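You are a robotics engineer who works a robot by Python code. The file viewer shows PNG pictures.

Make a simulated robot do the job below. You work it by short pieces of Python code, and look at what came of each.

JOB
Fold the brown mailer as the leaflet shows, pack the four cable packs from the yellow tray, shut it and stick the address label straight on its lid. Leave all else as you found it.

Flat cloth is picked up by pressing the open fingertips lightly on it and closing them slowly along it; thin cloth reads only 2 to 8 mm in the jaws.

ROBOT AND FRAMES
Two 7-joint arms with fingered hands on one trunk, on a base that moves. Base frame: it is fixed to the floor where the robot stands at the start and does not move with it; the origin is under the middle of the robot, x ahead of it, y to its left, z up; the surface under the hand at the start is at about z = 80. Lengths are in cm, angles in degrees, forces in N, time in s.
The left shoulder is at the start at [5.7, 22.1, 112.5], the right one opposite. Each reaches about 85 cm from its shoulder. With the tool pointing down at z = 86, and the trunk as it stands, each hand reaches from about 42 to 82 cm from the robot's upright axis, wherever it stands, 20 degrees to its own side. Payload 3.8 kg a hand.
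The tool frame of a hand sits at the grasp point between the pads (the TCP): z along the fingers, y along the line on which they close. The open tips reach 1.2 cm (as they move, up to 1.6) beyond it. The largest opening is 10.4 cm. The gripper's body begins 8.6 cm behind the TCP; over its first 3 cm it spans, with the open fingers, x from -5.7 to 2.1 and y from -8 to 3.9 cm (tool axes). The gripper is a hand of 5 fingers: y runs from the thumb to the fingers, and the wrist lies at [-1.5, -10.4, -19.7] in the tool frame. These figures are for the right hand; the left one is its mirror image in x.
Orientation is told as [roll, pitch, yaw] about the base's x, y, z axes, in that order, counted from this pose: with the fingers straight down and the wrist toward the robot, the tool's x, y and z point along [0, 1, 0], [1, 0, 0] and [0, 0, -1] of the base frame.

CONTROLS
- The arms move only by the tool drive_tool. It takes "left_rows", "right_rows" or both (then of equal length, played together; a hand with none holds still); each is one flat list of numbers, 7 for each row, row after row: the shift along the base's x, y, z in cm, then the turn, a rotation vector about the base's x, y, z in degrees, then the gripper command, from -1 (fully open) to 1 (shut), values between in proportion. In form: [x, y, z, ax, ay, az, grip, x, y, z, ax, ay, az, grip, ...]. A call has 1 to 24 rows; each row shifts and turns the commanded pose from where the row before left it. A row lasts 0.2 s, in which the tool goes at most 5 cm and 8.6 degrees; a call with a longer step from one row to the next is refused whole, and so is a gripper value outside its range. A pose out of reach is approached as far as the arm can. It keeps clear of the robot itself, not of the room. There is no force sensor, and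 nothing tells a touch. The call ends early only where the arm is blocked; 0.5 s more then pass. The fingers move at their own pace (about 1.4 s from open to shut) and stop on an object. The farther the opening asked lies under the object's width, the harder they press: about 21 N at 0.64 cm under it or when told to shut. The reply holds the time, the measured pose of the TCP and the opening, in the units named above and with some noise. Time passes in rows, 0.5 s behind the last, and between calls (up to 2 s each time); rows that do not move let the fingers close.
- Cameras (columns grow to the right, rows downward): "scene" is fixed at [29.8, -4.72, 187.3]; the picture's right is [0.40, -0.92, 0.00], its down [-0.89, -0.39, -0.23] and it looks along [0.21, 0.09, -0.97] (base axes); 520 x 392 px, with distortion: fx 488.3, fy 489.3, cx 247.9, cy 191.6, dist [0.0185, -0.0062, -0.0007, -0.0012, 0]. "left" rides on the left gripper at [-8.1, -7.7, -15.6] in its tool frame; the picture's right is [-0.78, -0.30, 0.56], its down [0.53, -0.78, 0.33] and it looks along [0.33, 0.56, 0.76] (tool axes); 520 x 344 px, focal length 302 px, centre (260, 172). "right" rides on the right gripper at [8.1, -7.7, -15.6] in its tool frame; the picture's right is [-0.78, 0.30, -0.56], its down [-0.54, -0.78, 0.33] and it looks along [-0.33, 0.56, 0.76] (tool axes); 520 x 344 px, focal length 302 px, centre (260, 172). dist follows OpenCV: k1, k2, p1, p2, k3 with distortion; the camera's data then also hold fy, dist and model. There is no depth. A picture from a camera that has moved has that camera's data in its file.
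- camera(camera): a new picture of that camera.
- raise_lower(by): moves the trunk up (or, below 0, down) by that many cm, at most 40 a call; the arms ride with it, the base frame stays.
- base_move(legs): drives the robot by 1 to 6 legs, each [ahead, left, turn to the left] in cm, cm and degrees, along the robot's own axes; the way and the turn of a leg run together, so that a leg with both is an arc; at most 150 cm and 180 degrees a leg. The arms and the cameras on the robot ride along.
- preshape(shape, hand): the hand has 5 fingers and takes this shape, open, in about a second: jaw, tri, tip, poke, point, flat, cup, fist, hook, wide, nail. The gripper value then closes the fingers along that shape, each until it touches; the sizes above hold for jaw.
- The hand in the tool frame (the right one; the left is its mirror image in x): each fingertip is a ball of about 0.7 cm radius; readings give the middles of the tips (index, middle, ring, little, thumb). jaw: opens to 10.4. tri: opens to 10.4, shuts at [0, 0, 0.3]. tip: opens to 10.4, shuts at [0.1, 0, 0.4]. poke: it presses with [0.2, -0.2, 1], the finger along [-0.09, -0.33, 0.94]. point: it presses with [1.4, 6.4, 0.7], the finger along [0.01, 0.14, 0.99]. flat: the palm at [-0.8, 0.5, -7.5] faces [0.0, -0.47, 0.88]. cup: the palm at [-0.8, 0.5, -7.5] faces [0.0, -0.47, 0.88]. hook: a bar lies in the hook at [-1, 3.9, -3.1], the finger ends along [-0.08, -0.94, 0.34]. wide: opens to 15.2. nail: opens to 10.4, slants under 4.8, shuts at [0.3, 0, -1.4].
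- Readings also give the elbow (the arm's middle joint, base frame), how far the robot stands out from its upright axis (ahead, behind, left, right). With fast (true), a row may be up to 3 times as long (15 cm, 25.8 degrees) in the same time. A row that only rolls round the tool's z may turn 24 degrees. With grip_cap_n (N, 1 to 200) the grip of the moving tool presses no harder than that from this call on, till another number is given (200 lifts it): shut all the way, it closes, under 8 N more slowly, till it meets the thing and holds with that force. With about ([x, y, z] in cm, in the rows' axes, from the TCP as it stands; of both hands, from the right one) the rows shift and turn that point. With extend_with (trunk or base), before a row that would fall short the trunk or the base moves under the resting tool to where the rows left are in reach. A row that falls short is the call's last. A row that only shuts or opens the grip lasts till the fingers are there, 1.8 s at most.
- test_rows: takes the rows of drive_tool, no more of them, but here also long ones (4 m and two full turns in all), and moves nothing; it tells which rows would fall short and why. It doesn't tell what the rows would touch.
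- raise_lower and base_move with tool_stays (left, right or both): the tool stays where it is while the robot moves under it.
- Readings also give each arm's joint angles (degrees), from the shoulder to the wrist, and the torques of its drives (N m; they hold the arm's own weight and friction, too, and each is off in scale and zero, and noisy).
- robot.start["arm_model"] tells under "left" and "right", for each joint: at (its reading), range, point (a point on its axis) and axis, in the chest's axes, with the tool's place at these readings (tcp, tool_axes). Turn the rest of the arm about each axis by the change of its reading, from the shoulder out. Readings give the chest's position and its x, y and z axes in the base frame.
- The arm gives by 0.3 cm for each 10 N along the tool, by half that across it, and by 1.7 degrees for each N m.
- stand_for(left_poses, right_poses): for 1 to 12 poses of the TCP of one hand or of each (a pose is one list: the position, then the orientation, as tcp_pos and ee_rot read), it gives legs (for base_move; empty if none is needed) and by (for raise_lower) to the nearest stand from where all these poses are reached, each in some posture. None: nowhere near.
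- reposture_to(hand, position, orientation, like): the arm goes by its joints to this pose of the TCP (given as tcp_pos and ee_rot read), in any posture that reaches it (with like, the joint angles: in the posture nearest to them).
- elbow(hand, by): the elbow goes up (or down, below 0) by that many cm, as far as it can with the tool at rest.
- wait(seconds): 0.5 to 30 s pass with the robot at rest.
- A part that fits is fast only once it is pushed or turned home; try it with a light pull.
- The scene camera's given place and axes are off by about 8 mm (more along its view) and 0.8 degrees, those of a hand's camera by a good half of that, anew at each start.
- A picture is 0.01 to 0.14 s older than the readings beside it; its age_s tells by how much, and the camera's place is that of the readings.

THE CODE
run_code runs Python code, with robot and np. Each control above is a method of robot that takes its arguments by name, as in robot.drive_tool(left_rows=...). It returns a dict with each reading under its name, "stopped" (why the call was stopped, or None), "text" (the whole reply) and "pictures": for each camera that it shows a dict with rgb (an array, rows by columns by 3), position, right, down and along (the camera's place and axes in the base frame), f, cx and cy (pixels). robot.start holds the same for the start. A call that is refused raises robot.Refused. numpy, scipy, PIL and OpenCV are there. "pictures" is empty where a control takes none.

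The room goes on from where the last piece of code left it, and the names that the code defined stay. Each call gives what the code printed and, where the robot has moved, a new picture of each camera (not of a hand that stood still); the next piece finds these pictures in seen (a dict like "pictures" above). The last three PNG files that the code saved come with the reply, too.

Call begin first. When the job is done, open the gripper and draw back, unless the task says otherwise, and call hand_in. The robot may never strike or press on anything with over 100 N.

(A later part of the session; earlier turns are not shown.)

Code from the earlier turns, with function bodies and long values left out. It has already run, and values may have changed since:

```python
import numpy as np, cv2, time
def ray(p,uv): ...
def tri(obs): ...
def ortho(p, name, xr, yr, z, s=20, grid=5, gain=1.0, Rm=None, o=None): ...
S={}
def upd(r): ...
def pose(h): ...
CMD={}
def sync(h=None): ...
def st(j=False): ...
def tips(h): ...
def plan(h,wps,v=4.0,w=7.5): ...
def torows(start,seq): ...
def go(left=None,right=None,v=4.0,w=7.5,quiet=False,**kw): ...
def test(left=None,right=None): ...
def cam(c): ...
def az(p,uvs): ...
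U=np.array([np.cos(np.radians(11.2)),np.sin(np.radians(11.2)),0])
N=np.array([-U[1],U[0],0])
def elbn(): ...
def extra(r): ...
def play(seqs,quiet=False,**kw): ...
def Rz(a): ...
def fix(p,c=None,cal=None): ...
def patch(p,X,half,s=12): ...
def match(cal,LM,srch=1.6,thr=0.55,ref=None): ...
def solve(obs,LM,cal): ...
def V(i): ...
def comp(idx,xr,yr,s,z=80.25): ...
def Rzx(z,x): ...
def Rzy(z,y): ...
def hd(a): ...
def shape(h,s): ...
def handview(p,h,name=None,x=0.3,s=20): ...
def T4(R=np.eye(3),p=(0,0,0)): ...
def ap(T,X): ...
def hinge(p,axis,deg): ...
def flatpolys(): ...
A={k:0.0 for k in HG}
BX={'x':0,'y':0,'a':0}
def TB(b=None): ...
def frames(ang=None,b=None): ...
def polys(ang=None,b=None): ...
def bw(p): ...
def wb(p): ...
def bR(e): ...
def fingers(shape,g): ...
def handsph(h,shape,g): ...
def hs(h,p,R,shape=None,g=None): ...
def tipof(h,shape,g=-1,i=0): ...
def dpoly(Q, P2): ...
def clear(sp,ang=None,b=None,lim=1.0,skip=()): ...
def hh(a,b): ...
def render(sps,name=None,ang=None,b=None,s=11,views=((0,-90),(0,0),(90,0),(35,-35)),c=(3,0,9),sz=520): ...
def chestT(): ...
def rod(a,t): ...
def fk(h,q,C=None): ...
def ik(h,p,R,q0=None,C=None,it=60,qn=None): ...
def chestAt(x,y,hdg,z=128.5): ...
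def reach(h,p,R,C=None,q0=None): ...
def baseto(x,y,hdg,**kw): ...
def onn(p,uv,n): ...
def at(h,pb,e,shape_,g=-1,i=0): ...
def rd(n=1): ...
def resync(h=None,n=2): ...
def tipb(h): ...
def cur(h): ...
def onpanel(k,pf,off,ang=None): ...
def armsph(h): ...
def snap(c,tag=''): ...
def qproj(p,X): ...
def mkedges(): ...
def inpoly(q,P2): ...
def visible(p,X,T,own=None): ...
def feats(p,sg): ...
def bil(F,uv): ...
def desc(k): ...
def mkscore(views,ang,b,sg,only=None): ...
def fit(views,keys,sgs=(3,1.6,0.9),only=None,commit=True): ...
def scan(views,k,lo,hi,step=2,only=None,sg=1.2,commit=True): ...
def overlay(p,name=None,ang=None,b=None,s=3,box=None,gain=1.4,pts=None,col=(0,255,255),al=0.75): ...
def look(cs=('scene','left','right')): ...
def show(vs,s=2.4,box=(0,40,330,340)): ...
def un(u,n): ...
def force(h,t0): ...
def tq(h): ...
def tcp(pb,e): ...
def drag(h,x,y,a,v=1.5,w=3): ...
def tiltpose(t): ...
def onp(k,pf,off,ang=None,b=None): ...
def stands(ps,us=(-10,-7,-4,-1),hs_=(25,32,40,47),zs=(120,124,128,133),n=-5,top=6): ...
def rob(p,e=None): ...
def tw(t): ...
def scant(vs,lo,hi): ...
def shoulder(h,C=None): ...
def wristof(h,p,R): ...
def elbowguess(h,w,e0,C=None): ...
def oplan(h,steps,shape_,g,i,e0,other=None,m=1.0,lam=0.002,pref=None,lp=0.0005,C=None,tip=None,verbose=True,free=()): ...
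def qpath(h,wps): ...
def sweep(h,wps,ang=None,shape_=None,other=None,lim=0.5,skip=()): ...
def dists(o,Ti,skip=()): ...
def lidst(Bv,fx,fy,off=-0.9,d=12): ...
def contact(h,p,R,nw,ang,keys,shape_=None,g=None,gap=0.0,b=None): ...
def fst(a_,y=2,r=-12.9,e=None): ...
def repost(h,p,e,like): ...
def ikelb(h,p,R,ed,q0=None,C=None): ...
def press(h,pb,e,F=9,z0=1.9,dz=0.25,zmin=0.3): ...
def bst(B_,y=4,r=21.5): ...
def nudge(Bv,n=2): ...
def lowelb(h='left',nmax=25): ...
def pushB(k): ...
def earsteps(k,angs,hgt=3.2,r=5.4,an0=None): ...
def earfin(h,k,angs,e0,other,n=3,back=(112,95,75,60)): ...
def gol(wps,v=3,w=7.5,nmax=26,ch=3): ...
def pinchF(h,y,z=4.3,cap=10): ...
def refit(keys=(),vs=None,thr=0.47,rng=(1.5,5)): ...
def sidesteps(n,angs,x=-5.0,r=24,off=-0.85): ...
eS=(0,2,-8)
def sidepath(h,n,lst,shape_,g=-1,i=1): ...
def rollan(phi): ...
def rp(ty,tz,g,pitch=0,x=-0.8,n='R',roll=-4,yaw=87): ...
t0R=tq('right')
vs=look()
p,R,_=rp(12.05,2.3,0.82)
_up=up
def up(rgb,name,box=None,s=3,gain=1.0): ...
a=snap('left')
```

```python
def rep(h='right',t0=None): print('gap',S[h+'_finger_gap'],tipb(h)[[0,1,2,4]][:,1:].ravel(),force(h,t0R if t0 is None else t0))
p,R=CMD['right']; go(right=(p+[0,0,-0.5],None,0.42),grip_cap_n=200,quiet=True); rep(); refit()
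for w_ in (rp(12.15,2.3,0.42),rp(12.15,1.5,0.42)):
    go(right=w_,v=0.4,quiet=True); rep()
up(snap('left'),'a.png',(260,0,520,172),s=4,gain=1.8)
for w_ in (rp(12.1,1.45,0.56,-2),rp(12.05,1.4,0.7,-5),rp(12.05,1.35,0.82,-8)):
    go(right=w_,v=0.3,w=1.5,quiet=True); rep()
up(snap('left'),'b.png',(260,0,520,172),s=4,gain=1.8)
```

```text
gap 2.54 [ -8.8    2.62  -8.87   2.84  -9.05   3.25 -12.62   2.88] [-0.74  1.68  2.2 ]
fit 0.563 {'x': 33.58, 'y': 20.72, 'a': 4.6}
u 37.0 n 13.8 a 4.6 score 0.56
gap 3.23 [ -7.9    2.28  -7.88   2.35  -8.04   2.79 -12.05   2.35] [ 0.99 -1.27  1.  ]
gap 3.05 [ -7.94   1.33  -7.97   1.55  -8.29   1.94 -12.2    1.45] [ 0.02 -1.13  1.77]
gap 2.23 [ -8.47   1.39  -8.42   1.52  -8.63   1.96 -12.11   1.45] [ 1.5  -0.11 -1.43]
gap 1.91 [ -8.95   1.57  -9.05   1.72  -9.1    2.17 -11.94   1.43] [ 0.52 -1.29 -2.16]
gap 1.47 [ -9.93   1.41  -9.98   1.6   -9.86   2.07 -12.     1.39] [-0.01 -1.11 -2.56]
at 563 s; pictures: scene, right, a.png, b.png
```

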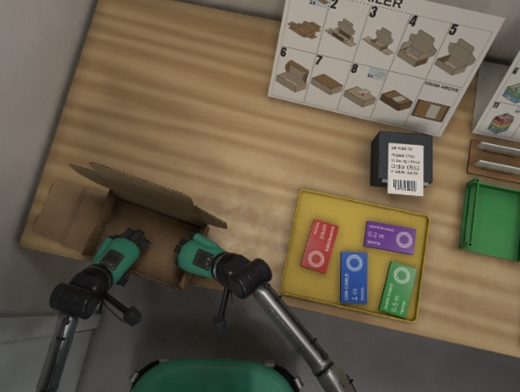

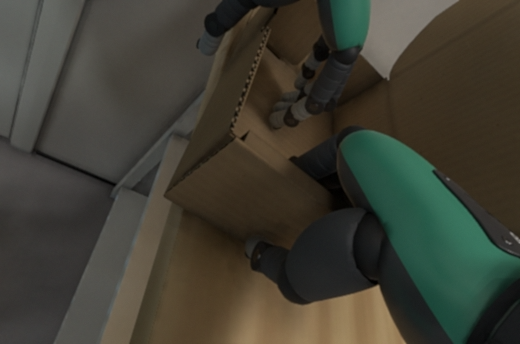

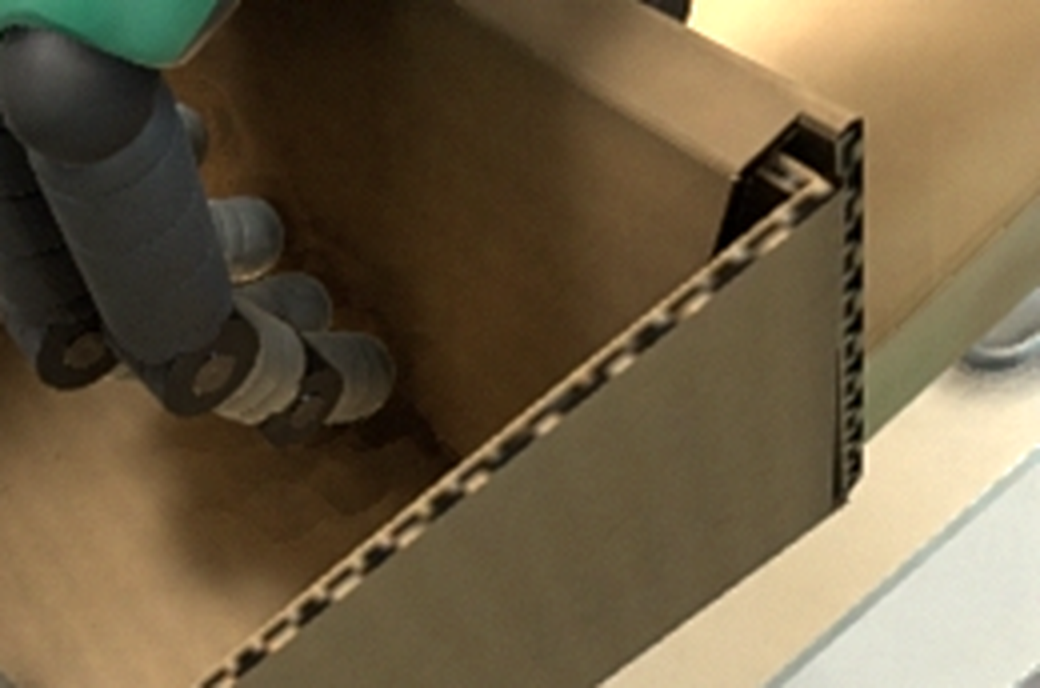

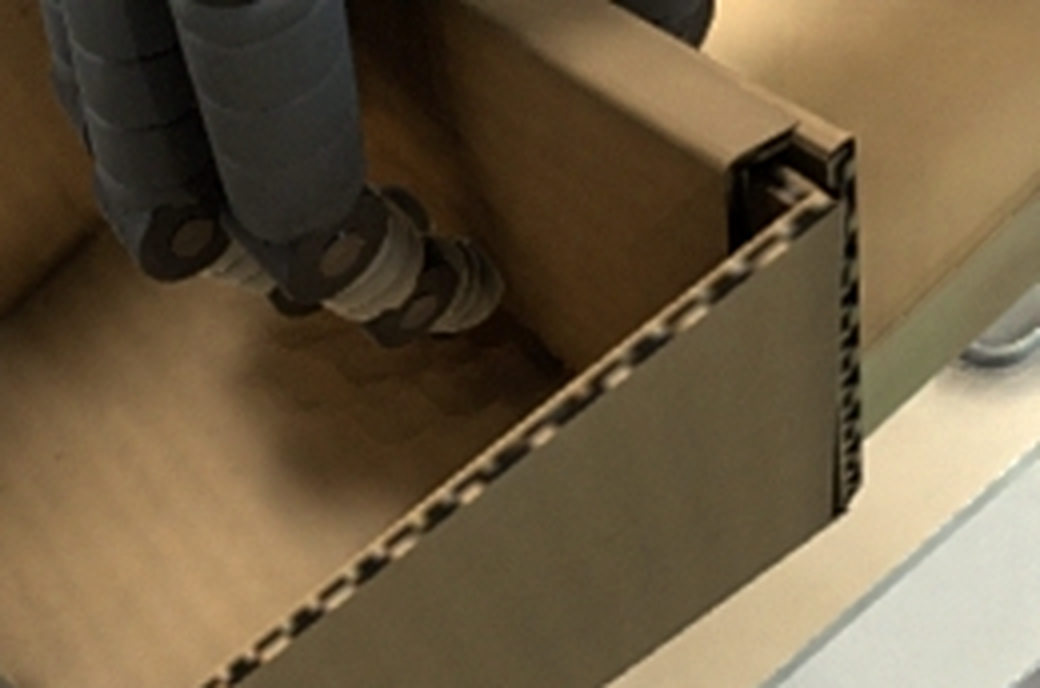

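```python
p,R,_=rp(12.05,1.35,0.82,-8); go(right=(p,R,1),quiet=True); rep()
p,R,_=rp(12.05,1.45,0.84,1); go(right=(p,R,1),w=2,quiet=True); rep()
up(snap('left'),'a.png',(260,0,520,172),s=4,gain=1.8)
go(right=(None,None,0.55),quiet=True); rep(); go(right=(CMD['right'][0]+[0,0,0.5],None,0.2),quiet=True); rd(2); rep()
up(snap('left'),'b.png',(260,0,520,172),s=4,gain=1.8)
```

```text
gap 1.08 [-10.06   1.51 -10.01   1.62 -10.02   2.   -12.01   1.42] [ 0.16 -2.23 -2.71]
gap 0.99 [-10.08   1.34 -10.01   1.42  -9.89   1.96 -11.92   1.53] [ 0.99 -1.   -0.65]
gap 2.27 [ -9.01   1.25  -8.88   1.42  -9.11   1.91 -12.91   1.48] [-0.28  0.1  -0.54]
gap 4.02 [ -8.18   1.67  -8.3    1.81  -8.35   2.37 -13.87   1.96] [-0.25 -0.24 -0.27]
at 568 s; pictures: scene, right, a.png, b.png
```

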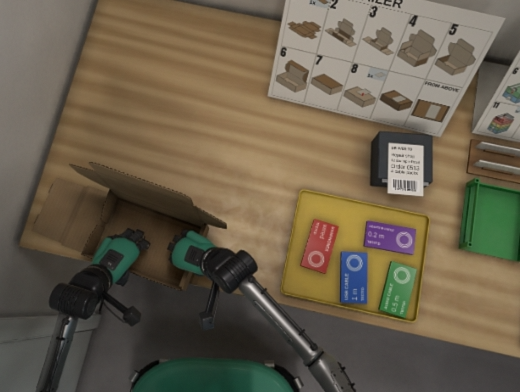

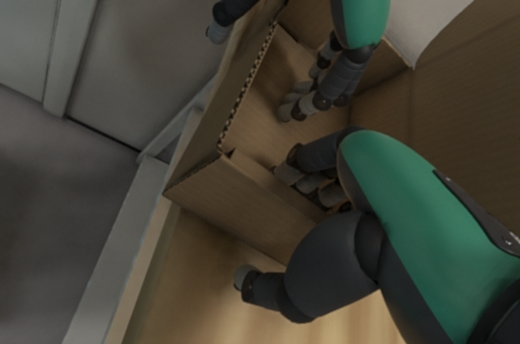

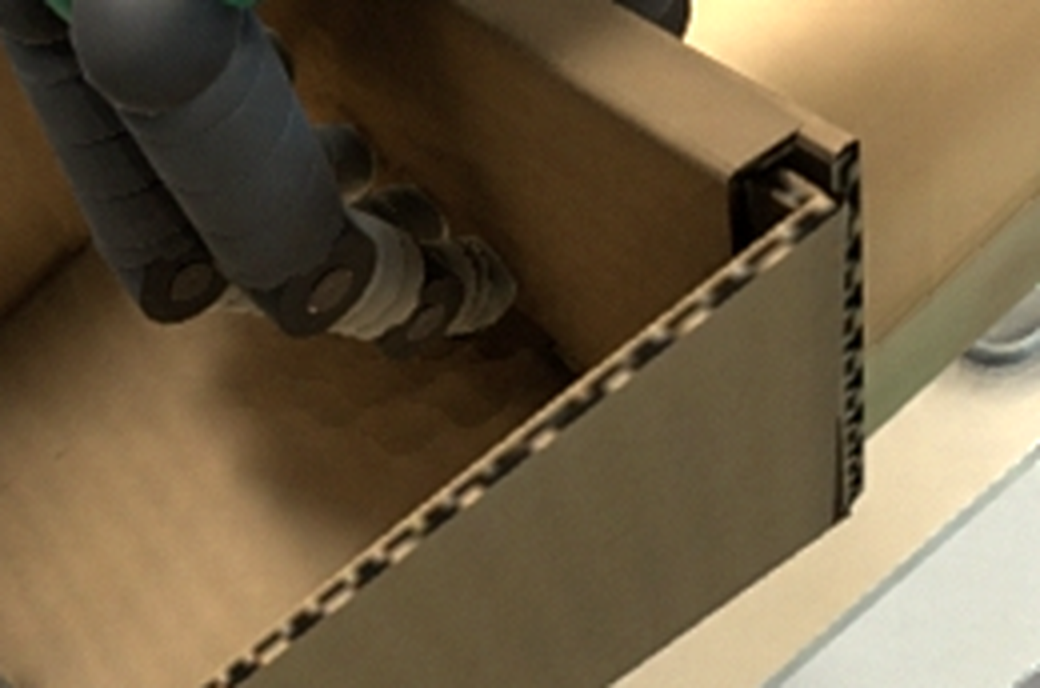

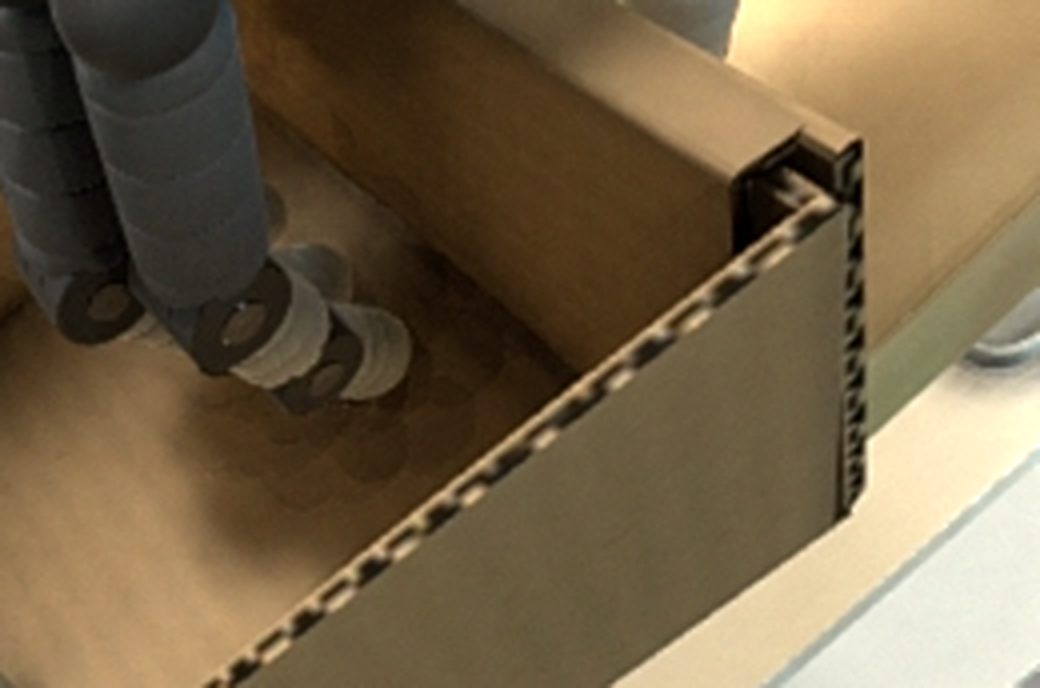

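```python
A.update(SR=90,spR=90,IR=90,eFR=90,eBR=90)
gol([tcp((-5.7,2,11),eS),tcp((-12,8,17),(0,0,-5))],v=3)
vs=refit(['F','B'])
p,R,_=rp(12.1,3.2,0.82,roll=0,yaw=90); go(right=(p,R,0.5),v=1.5,quiet=True); go(right=(None,None,1),grip_cap_n=12,quiet=True); print(S['right_finger_gap']); refit()
tg=un(38,6); drag('right',tg[0],tg[1],11,v=1.5,w=2.5); refit()
tg=un(37,-1.8); drag('right',tg[0],tg[1],18.5,v=1.5,w=2.5); go(right=(None,None,0.3),grip_cap_n=200,quiet=True); vs=refit(['F','B'])
print(bw([(-6.6,26,0),(-7.1,11.2,0)])@U, bw([(-7.3,-11.4,0)])@N)
```

```text
left at [-11.88   7.65  16.93] err [ 0.15 -0.34 -0.07] elbn 25.9 max 25.9
fit 0.567 {'x': 33.65, 'y': 20.84, 'a': 3.74, 'F': 86.68, 'B': 87.34}
u 37.1 n 13.9 a 3.7 score 0.57
0.58
fit 0.564 {'x': 34.29, 'y': 20.66, 'a': -0.03}
u 37.7 n 13.6 a -0.0 score 0.56
right at [37.16  2.58 83.48] [-0.3, -0.3, 105.0] err [-0.29 -0.02 -0.17] [ 0.37 -0.21  0.23] gap 0.58 
fit 0.558 {'x': 36.61, 'y': 13.52, 'a': 7.84}
u 38.5 n 6.2 a 7.8 score 0.56
right at [39.44 -5.19 83.54] [-0.2, 0.1, 115.3] err [-0.05 -0.03 -0.11] [-0.   -0.22 -0.13] gap 0.59 
fit 0.559 {'x': 37.18, 'y': 5.59, 'a': 16.67, 'F': 88.41, 'B': 87.56}
u 37.6 n -1.7 a 16.7 score 0.56
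[28.51 29.43] [-13.78]
at 579 s; pictures: scene, right, left
```

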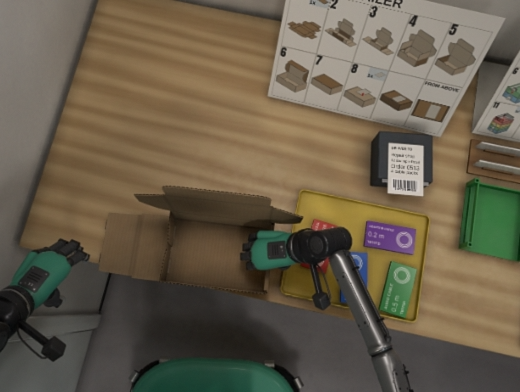

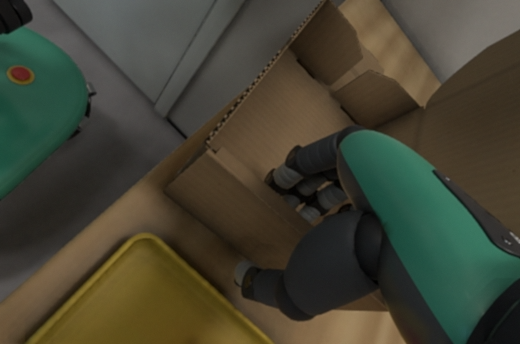

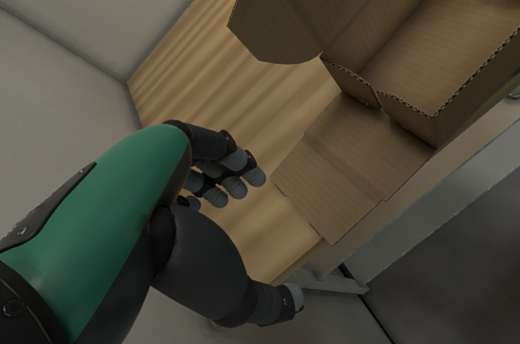

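```python
p,R,_=rp(12.1,3.2,0.82,roll=0,yaw=93); go(right=(p,R,0.5),v=1.5,quiet=True); go(right=(None,None,1),grip_cap_n=12,quiet=True); refit()
tg=un(36.8,-1.6); drag('right',tg[0],tg[1],19.5,v=1,w=2); go(right=(None,None,0.3),grip_cap_n=200,quiet=True)
go(right=[(CMD['right'][0]+[0,0,9],None),tcp((-10,-10,16),(0,0,25))+(-0.3,)],v=3); gol(tcp((-8,22,16),(0,0,-15)))
rb=un(-13,-15); baseto(rb[0],rb[1],10,tool_stays='both'); resync(); lowelb(); st(1)
vs=refit(['F','B','eFL','eBL','dL']); print(bw([(-6.6,26,0),(-7.1,11.2,0)])@U)
eS=(0,2,8); oR=hs('right',*tcp((-5.6,-2,0.9),eS),'jaw',-0.3)
pre=[at('left',(-10,27,8),(0,-10,-35),'flat',i=1),at('left',(-10.5,27,-1.8),(0,-20,-33),'flat',i=1),at('left',(-5.7,24.7,-1.8),(0,-20,-33),'flat',i=1)]
w=sweep('left',pre,shape_='flat',other=oR)
wl=sidepath('left','L',[((0,0,0),-5.7,24.7,(0,-20,-33)),((8,3,2),-5.6,24.6,(0,-20,-33)),((16,4,3),-5.4,24.5,(3,-20,-36)),((27,6,5),-4.5,24,(6,-20,-43)),((40,8,6),-3.5,23,(8,-20,-50)),((54,8,6),-2.5,22.3,(8,-18,-58)),((68,8,6),-2,22,(8,-15,-65)),((80,8,6),-1.5,22,(8,-12,-70)),((88,8,6),-1.5,22,(8,-10,-72))],'flat')
qpath('left',pre+wl)
```

```text
fit 0.560 {'x': 37.2, 'y': 5.44, 'a': 16.21}
u 37.6 n -1.9 a 16.2 score 0.56
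right at [39.15 -4.76 83.63] [-0.1, 0.0, 112.8] err [-0.13  0.03 -0.02] [ 0.04 -0.09 -0.16] gap 0.49 
right at [30.08 -7.27 95.97] [0.0, -0.1, 44.5] err [-0.24 -0.08 -0.11] [ 0.07 -0.07  0.  ] gap 6.75 
left at [-7.99 21.72 16.  ] err [ 0.1  -0.26  0.  ] elbn 23.6 max 23.6
[] None [-9.23, -17.56, 10.1] elbn 18.8
elbn 18.8 [-12.5, 21.5, 23.2, 128.4, 34.8, -83.0, -8.2]
left [21.68, 23.53, 96.18] [0.0, 0.0, 4.4] gap 6.7 jaw elb [-17.57, 15.67, 101.81]
   q [-12.5, 21.5, 23.2, 128.4, 34.8, -83.0, -8.2] tq [3.64, 5.68, 3.29, 5.75, 0.1, 0.98, -0.2]
right [30.0, -7.09, 95.87] [-0.2, -0.1, 44.7] gap 6.75 jaw elb [14.72, -46.04, 107.02]
   q [36.7, 25.5, -57.6, 115.4, 25.7, -77.4, 31.6] tq [12.21, -1.73, 6.1, 6.58, -0.19, 0.6, 0.17]
t 593.4 stopped None base [-9.23, -17.56, 10.1] chest [-11.71, -17.73, 128.54]
fit 0.570 {'x': 37.33, 'y': 6.04, 'a': 14.43, 'F': 86.55, 'B': 87.33, 'eFL': 90.44, 'eBL': 91.77, 'dL': 1.48}
u 37.8 n -1.3 a 14.4 score 0.57
[29.73 30.07]
sweep left {'wall': ('wrist', 0.27, 30), 'table': ('middle3', -0.72, 36), 'IL': ('middle2', 0.17, 36)}
[0, 0, 0] ('IL', 'middle2', np.float64(-0.9), array([-6.9, 25.5])) {'table': ('middle3', -0.72), 'wall': ('wrist', 2.3)} oth 22.7 d 53
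[8, 3, 2] ('IL', 'middle2', np.float64(-0.7), array([-6.8, 25.6])) {'table': ('middle3', 0.3), 'wall': ('wrist', 2.27)} oth 20.95 d 51
[16, 4, 3] ('IL', 'middle2', np.float64(-0.55), array([-6.6, 25.6])) {'wall': ('wrist', 2.32)} oth 19.6 d 50
[27, 6, 5] ('IL', 'index3', np.float64(-0.55), array([-6.9, 23.3])) {'wall': ('wrist', 1.78)} oth 17.89 d 50
[40, 8, 6] ('IL', 'index3', np.float64(-0.5), array([-6. , 22.6])) {'wall': ('wrist', 2.1)} oth 15.82 d 49
[54, 8, 6] ('IL', 'index3', np.float64(-0.25), array([-5.1, 22.2])) {'wall': ('wrist', 2.41)} oth 13.94 d 50
[68, 8, 6] ('IL', 'index3', np.float64(0.05), array([-4.6, 22. ])) {} oth 11.98 d 50
[80, 8, 6] ('IL', 'middle3', np.float64(0.05), array([-1.5, 22. ])) {} oth 10.56 d 50
[88, 8, 6] ('IL', 'middle3', np.float64(0.05), array([-1.5, 22. ])) {} oth 9.44 d 49
left qmin [-28.  16.  13.  73.  43. -80. -99.   0.  17.] qmax [  3.  34.  41. 126.  89. -61. -19.   0.  24.]
at 593 s; pictures: scene, right, left
```

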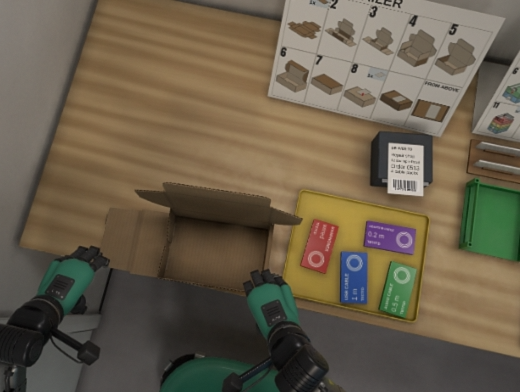

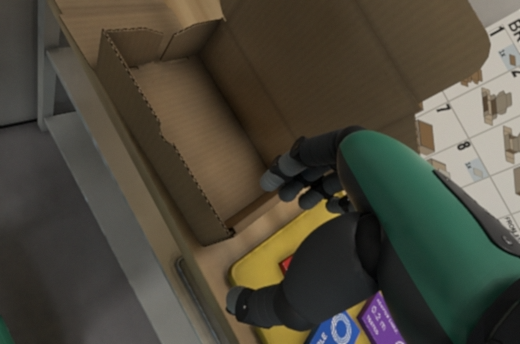

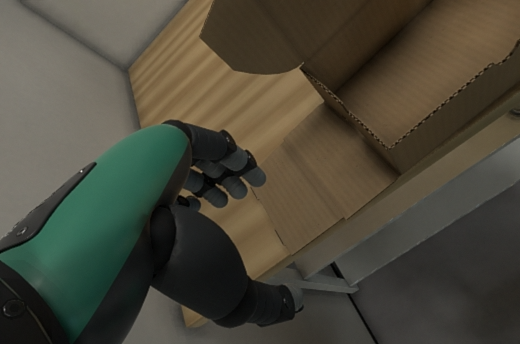

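```python
pinchF('right',7,z=3.0); refit()
tg=un(36.6,-1.5); drag('right',tg[0],tg[1],19.5,v=0.8,w=1.5); vs=refit(); print(bw([(-6.6,26,0),(-7.1,11.2,0)])@U)
go(right=(None,None,-0.3),grip_cap_n=200,quiet=True); vs=refit(['F','B']); print(bw([(-6.6,26,0),(-7.1,11.2,0)])@U,bw([(-7.3,-11.4,0)])@N)
```

```text
sweep right {}
right at [28.43 10.82 83.1 ] [-0.2, -3.5, 20.2] err [-0.1  -0.18 -0.11] [-0.17 -0.11 -0.04] gap 1.21 
[[0.63, 1.42, 0.35], [-1.07, 0.88, 0.43], [-2.72, 1.07, -0.09], [-4.39, 1.05, -1.22], [0.01, -1.73, 0.22]]
fit 0.537 {'x': 37.28, 'y': 6.17, 'a': 14.22}
u 37.8 n -1.2 a 14.2 score 0.54
right at [27.08  9.37 82.99] [-0.2, -3.4, 25.3] err [ 0.04 -0.27 -0.22] [-0.2  -0.04 -0.22] gap 0.56 
fit 0.565 {'x': 35.92, 'y': 4.93, 'a': 15.45}
u 36.2 n -2.1 a 15.4 score 0.56
[27.68 28.28]
fit 0.569 {'x': 35.9, 'y': 4.91, 'a': 15.36, 'F': 86.33, 'B': 87.56}
u 36.2 n -2.2 a 15.4 score 0.57
[27.7  28.28] [-14.06]
at 602 s; pictures: scene, right
```

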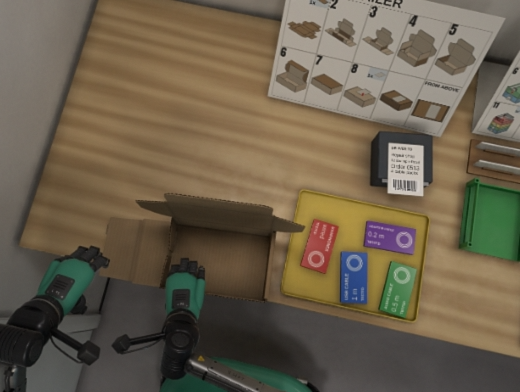

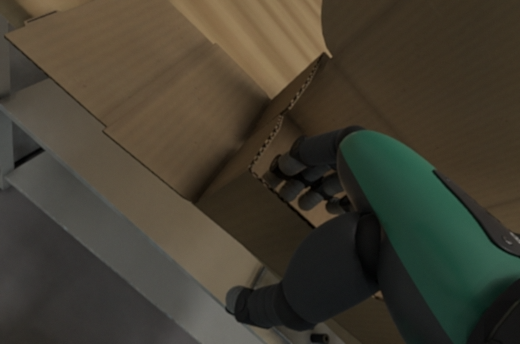

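```python
import inspect
st(1)
print(BX, A)
vs=look()
print(type(vs), len(vs))
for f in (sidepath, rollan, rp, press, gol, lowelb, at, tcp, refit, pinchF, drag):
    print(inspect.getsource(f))
```

```text
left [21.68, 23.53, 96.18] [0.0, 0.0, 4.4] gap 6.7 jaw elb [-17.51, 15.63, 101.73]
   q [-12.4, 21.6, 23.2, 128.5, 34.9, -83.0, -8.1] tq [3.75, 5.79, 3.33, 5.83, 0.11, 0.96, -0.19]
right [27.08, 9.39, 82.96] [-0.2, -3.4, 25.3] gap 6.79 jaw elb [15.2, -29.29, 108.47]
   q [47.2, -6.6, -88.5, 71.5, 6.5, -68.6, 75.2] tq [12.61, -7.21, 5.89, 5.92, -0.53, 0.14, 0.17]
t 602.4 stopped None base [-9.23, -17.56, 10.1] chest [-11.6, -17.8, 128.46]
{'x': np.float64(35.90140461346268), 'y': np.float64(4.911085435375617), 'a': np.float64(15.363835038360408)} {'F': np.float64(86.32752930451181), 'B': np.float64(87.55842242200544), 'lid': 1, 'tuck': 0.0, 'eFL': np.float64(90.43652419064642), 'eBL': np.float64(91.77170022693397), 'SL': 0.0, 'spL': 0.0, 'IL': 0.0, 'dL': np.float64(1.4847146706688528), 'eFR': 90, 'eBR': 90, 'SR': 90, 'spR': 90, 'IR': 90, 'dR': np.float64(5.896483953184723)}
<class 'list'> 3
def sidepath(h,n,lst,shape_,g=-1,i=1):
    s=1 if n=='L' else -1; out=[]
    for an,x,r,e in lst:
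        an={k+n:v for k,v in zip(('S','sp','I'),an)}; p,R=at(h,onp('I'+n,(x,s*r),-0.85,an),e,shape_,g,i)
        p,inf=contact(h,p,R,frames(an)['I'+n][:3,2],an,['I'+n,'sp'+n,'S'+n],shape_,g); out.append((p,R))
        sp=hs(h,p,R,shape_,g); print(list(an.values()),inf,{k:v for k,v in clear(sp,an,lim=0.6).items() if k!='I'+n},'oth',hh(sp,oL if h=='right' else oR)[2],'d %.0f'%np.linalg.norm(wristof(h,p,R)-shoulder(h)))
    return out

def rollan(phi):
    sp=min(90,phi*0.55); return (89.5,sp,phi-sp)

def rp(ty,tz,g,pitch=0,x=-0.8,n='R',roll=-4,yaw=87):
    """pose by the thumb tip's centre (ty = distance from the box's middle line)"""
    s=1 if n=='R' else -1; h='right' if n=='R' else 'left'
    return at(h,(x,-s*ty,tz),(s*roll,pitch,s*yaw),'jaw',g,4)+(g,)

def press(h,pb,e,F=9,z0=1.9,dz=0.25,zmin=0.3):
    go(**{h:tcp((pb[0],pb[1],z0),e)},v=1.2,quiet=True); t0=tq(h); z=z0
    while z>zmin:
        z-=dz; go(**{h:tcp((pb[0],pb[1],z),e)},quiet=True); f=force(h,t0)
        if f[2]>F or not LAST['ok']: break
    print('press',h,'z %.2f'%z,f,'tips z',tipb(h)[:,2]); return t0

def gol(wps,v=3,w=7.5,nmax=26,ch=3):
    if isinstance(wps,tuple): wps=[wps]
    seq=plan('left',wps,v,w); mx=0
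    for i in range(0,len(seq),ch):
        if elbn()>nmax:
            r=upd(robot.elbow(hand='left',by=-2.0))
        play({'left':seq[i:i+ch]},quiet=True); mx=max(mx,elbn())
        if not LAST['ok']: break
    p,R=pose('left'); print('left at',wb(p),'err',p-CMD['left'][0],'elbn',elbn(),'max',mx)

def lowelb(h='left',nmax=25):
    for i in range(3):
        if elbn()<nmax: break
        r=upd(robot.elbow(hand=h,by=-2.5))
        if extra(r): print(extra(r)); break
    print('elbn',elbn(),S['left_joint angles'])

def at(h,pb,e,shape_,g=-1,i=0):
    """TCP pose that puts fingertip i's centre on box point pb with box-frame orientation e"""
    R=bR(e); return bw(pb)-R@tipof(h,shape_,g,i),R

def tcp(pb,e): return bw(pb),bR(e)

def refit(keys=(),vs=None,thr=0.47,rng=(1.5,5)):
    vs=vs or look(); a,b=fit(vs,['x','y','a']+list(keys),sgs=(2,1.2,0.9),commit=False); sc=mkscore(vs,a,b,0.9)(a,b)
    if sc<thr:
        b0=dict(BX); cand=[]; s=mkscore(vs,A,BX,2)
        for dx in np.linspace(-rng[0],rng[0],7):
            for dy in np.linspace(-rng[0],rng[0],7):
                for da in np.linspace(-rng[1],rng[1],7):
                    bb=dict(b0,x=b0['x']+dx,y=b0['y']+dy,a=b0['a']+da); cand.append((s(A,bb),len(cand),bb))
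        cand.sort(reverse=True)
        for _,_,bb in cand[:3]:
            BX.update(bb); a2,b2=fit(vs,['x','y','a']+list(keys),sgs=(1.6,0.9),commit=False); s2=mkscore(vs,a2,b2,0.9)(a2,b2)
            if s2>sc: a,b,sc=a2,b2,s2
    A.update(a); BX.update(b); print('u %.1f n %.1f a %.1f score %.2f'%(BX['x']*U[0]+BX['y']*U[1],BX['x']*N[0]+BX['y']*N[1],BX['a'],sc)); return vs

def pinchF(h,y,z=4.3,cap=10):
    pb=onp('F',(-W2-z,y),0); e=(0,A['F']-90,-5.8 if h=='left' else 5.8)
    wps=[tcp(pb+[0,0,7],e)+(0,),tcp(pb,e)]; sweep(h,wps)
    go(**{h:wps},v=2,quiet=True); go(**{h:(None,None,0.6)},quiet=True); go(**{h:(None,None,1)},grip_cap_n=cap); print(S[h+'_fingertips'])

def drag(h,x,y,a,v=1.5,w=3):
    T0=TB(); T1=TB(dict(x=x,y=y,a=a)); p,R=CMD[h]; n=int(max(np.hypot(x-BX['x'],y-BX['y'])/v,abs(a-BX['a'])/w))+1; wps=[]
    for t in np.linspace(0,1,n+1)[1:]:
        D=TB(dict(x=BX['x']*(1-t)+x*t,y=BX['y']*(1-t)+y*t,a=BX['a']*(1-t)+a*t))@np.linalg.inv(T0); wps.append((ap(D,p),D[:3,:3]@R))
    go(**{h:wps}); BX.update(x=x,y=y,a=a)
at 602 s; pictures: none, as the robot has not moved
```

```python
show(vs)
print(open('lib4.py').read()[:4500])
```

```text
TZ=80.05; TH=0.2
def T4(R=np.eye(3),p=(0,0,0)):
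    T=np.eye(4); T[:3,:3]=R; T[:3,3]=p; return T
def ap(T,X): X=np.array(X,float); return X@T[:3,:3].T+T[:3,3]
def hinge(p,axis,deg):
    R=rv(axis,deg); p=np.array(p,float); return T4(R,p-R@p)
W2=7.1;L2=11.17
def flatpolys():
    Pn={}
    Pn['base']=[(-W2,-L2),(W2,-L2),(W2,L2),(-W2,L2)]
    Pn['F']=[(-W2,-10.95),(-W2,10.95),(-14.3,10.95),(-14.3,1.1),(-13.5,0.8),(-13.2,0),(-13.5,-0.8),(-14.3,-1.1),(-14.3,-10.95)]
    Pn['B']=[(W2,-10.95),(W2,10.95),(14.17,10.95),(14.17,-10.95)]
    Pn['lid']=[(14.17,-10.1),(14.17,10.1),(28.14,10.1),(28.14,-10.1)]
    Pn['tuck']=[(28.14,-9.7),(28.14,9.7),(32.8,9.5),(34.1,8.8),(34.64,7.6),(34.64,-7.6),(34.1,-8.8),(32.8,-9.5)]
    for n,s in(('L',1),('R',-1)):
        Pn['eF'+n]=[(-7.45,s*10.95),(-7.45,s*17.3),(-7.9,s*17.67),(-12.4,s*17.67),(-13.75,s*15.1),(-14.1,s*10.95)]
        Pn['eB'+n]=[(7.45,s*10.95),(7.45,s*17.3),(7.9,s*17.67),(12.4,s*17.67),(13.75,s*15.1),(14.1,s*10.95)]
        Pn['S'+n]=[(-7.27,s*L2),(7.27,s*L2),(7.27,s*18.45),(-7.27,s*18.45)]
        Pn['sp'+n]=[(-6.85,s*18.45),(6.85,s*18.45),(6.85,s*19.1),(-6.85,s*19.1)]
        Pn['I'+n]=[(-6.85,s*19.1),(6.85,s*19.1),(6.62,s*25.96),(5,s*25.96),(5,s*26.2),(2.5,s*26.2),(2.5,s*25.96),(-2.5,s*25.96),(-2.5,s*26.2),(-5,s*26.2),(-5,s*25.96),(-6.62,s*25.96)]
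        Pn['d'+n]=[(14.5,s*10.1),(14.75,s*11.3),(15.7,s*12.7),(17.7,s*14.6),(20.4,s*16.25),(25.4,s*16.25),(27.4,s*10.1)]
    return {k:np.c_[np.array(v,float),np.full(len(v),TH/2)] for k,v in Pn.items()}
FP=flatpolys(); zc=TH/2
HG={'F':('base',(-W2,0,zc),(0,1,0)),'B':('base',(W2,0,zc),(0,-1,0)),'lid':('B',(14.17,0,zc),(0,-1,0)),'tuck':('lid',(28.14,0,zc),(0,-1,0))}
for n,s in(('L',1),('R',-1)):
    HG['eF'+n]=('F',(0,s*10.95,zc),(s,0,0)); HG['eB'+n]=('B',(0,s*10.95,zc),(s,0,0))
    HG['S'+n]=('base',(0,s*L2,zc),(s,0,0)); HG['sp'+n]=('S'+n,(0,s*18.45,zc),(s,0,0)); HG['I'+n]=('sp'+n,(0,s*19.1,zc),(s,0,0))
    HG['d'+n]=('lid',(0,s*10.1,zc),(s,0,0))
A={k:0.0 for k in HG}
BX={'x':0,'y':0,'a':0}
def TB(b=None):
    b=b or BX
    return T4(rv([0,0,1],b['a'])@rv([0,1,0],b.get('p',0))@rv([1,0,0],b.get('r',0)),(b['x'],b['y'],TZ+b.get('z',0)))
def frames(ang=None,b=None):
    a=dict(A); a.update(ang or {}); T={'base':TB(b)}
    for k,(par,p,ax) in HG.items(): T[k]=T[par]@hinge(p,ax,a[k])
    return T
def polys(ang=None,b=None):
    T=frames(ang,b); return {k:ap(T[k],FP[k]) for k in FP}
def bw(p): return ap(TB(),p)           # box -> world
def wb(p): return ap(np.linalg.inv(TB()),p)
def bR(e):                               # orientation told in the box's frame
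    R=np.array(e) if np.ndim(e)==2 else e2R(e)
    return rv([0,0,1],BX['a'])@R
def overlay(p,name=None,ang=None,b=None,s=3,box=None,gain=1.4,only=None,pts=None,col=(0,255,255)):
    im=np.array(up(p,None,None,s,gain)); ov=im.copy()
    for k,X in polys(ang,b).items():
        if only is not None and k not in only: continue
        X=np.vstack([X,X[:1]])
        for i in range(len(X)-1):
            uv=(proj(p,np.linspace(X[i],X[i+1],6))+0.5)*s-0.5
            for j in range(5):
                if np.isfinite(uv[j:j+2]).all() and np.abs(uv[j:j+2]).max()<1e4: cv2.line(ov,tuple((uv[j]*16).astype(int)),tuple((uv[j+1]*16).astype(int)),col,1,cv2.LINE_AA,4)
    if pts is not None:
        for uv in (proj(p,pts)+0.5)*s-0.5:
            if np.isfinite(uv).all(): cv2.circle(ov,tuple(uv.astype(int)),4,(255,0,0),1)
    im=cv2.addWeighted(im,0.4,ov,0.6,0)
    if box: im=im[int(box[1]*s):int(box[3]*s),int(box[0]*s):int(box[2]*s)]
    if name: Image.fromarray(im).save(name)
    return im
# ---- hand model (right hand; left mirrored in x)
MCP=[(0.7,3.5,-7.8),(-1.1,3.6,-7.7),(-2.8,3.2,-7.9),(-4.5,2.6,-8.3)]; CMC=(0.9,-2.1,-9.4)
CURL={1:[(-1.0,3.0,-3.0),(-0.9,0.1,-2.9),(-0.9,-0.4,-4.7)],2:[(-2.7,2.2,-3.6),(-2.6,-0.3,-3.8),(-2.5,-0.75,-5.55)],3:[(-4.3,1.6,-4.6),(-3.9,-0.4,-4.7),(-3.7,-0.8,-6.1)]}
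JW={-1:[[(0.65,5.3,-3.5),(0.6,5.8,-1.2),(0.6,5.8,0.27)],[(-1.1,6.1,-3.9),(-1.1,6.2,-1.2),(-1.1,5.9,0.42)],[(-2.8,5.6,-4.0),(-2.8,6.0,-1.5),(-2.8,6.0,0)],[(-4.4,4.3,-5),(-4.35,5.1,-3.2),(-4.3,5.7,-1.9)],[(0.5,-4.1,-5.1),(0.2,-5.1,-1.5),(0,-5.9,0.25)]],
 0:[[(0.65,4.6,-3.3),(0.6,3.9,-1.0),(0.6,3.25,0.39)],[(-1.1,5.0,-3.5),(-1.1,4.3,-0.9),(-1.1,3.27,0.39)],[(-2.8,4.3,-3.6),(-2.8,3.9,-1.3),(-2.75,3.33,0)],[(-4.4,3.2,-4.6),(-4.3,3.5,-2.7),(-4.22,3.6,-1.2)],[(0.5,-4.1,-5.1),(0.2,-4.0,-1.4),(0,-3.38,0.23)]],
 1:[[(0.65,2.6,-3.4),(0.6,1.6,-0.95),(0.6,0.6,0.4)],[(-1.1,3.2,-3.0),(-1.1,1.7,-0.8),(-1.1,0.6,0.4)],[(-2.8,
at 602 s; pictures: a.png, b.png, c.png
```

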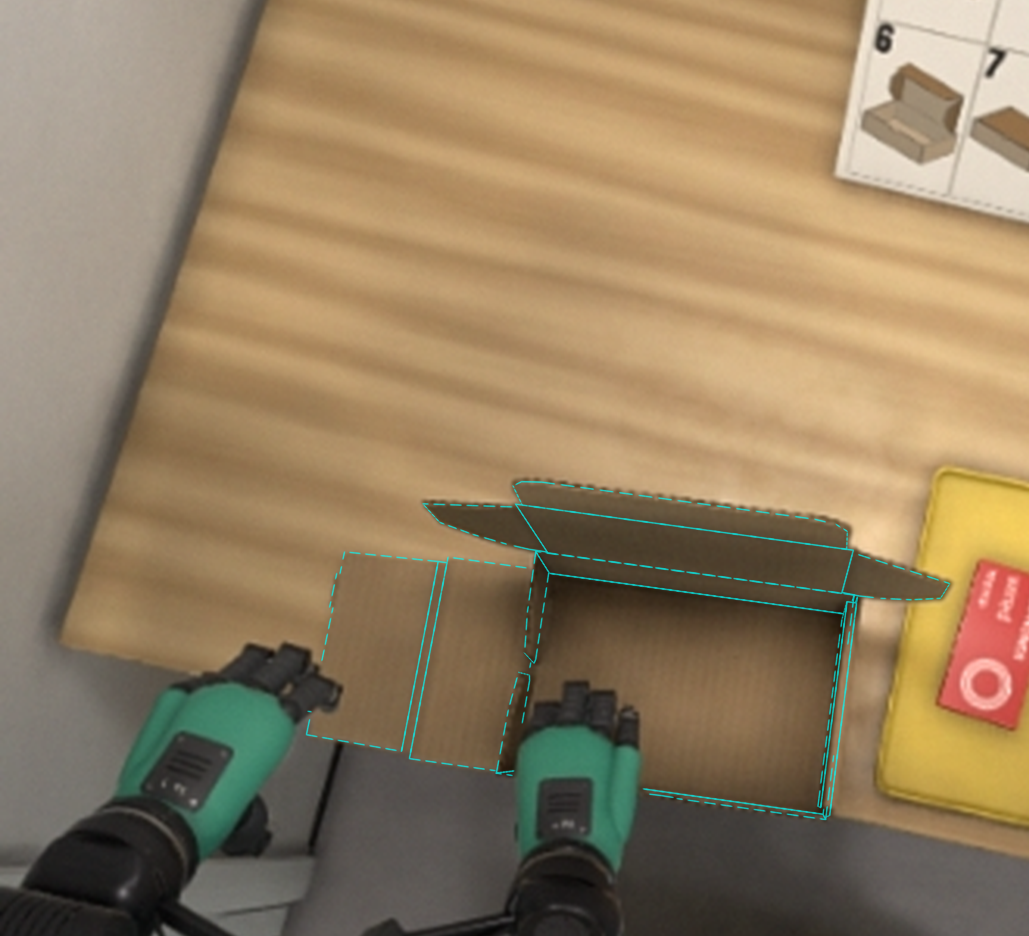

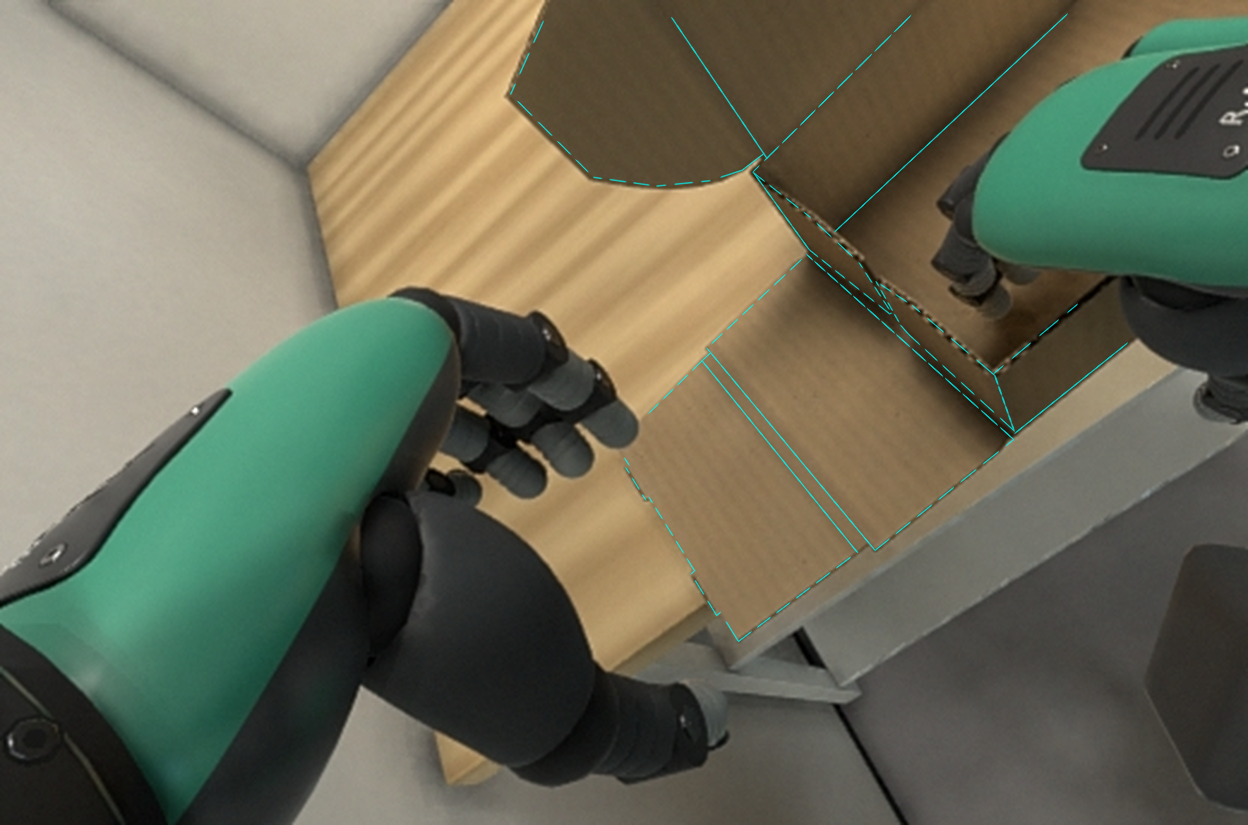

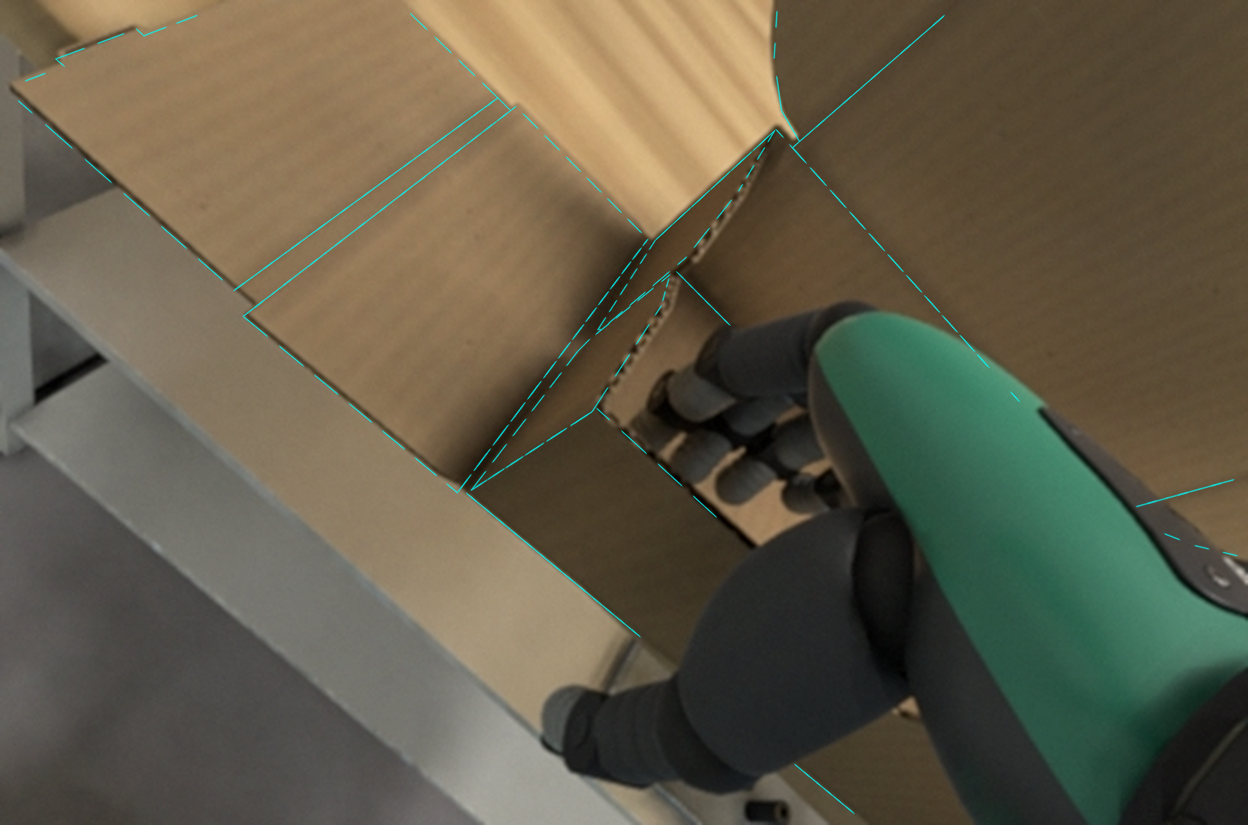

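```python
resync(); eS=(0,2,8)
print(wb(CMD['right'][0]))
w=[tcp((-5.7,-2,3),eS)]; sweep('right',w)
go(right=w,v=2)
t0R=press('right',(-5.6,-2),eS,F=8)
oR=armsph('right')
pre=[at('left',p,e,'flat',-1,1) for p,e in (((-10,27,8),(0,-20,-15)),((-10.5,27,-1.8),(0,-20,-15)),((-5.7,24.7,-1.8),(0,-20,-15)))]
sweep('left',pre,shape_='flat',other=oR)
LL=[((0,0,0),-5.7,24.7,(0,-20,-15)),((8,3,2),-5.6,24.6,(0,-20,-20)),((16,4,3),-5.4,24.5,(0,-20,-27)),((27,6,5),-4.5,24,(0,-20,-35)),((40,8,6),-3.5,23,(2,-18,-45)),((54,8,6),-2.5,22.3,(4,-16,-55)),((68,8,6),-2,22,(6,-14,-63)),((80,8,6),-1.5,22,(8,-12,-68)),((88,8,6),-1.5,22,(8,-10,-72))]
wl=sidepath('left','L',LL,'flat')
sweep('left',pre+wl,shape_='flat',other=oR,skip=('IL','spL','SL'))
qpath('left',pre+wl)
for p,R in pre+wl: 
    w_=wristof('left',p,R); print('wrist u,n,z',np.r_[w_@U,w_@N,w_[2]].round(1), reach('left',p,R))
```

```text
[-7.32  6.66  2.88]
sweep right {}
right at [30.75  1.7  83.3 ] [0.3, 1.8, 23.4] err [-0.19  0.23  0.22] [ 0.35 -0.06  0.03] gap 6.79 
press right z 0.65 [ 0.76 -2.6  10.83] tips z [1.06 1.24 1.41 2.75 1.31]
sweep left {'IL': ('middle2', 0.23, 34)}
[0, 0, 0] ('IL', 'middle2', np.float64(-0.8), array([-7.1, 25.1])) {} oth 21.06 d 47
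[8, 3, 2] ('IL', 'middle2', np.float64(-0.75), array([-6.9, 25.3])) {} oth 20.09 d 47
[16, 4, 3] ('IL', 'middle2', np.float64(-0.6), array([-6.7, 25.4])) {} oth 18.96 d 47
[27, 6, 5] ('IL', 'index3', np.float64(-0.9), array([-6.8, 23.2])) {} oth 17.54 d 47
[40, 8, 6] ('IL', 'index3', np.float64(-0.75), array([-6. , 22.7])) {} oth 15.56 d 47
[54, 8, 6] ('IL', 'index3', np.float64(-0.4), array([-5.1, 22.3])) {} oth 13.79 d 48
[68, 8, 6] ('IL', 'index3', np.float64(-0.05), array([-4.6, 22.1])) {} oth 11.93 d 48
[80, 8, 6] ('IL', 'middle3', np.float64(0.05), array([-1.5, 22. ])) {} oth 10.48 d 47
[88, 8, 6] ('IL', 'middle3', np.float64(0.05), array([-1.5, 22. ])) {} oth 9.61 d 47
sweep left {}
left qmin [-42.   6.  10.  91.  39. -73. -89.   0.  12.] qmax [ -5.  40.  36. 129.  90. -37. -16.   0.  26.]
wrist u,n,z [-1.1 29.3 97.6] e 0.0 q [-44.  10.  35. 113.  83. -40. -67.] elb [-31.   8. 107.] n 14
wrist u,n,z [-1.6 29.3 87.8] e 0.0 q [-37.  13.  27.  92. 100. -34. -90.] elb [-28.  10. 105.] n 15
wrist u,n,z [ 3.3 27.3 87.8] e 0.0 q [-32.  17.  20.  91.  94. -27. -81.] elb [-26.  12. 104.] n 17
wrist u,n,z [ 3.3 27.3 88.1] e 0.0 q [-32.  17.  20.  92.  93. -27. -80.] elb [-26.  12. 104.] n 17
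wrist u,n,z [ 4.  29.5 90.6] e 0.0 q [-32.  17.  25.  94.  89. -37. -79.] elb [-26.  12. 104.] n 17
wrist u,n,z [ 5.3 32.1 92.8] e 0.0 q [-29.  18.  29.  94.  88. -48. -80.] elb [-25.  13. 104.] n 17
wrist u,n,z [ 8.  34.2 95. ] e 0.0 q [-25.  21.  31.  93.  88. -57. -81.] elb [-23.  14. 103.] n 19
wrist u,n,z [11.7 34.8 98. ] e 0.0 q [-20.  25.  29.  93.  85. -65. -80.] elb [-21.  17. 104.] n 20
wrist u,n,z [ 15.8  34.7 100.5] e 0.0 q [-14.  29.  25.  91.  84. -71. -82.] elb [-18.  19. 104.] n 22
wrist u,n,z [ 19.   33.4 102.5] e 0.0 q [-10.  32.  21.  91.  83. -74. -83.] elb [-17.  20. 104.] n 23
wrist u,n,z [ 21.1  31.6 103.9] e 0.0 q [ -7.  33.  17.  93.  81. -75. -82.] elb [-15.  21. 105.] n 24
wrist u,n,z [ 22.9  30.5 104.9] e 0.0 q [ -4.  35.  14.  92.  80. -77. -82.] elb [-14.  22. 105.] n 24
at 609 s; pictures: scene, right
```

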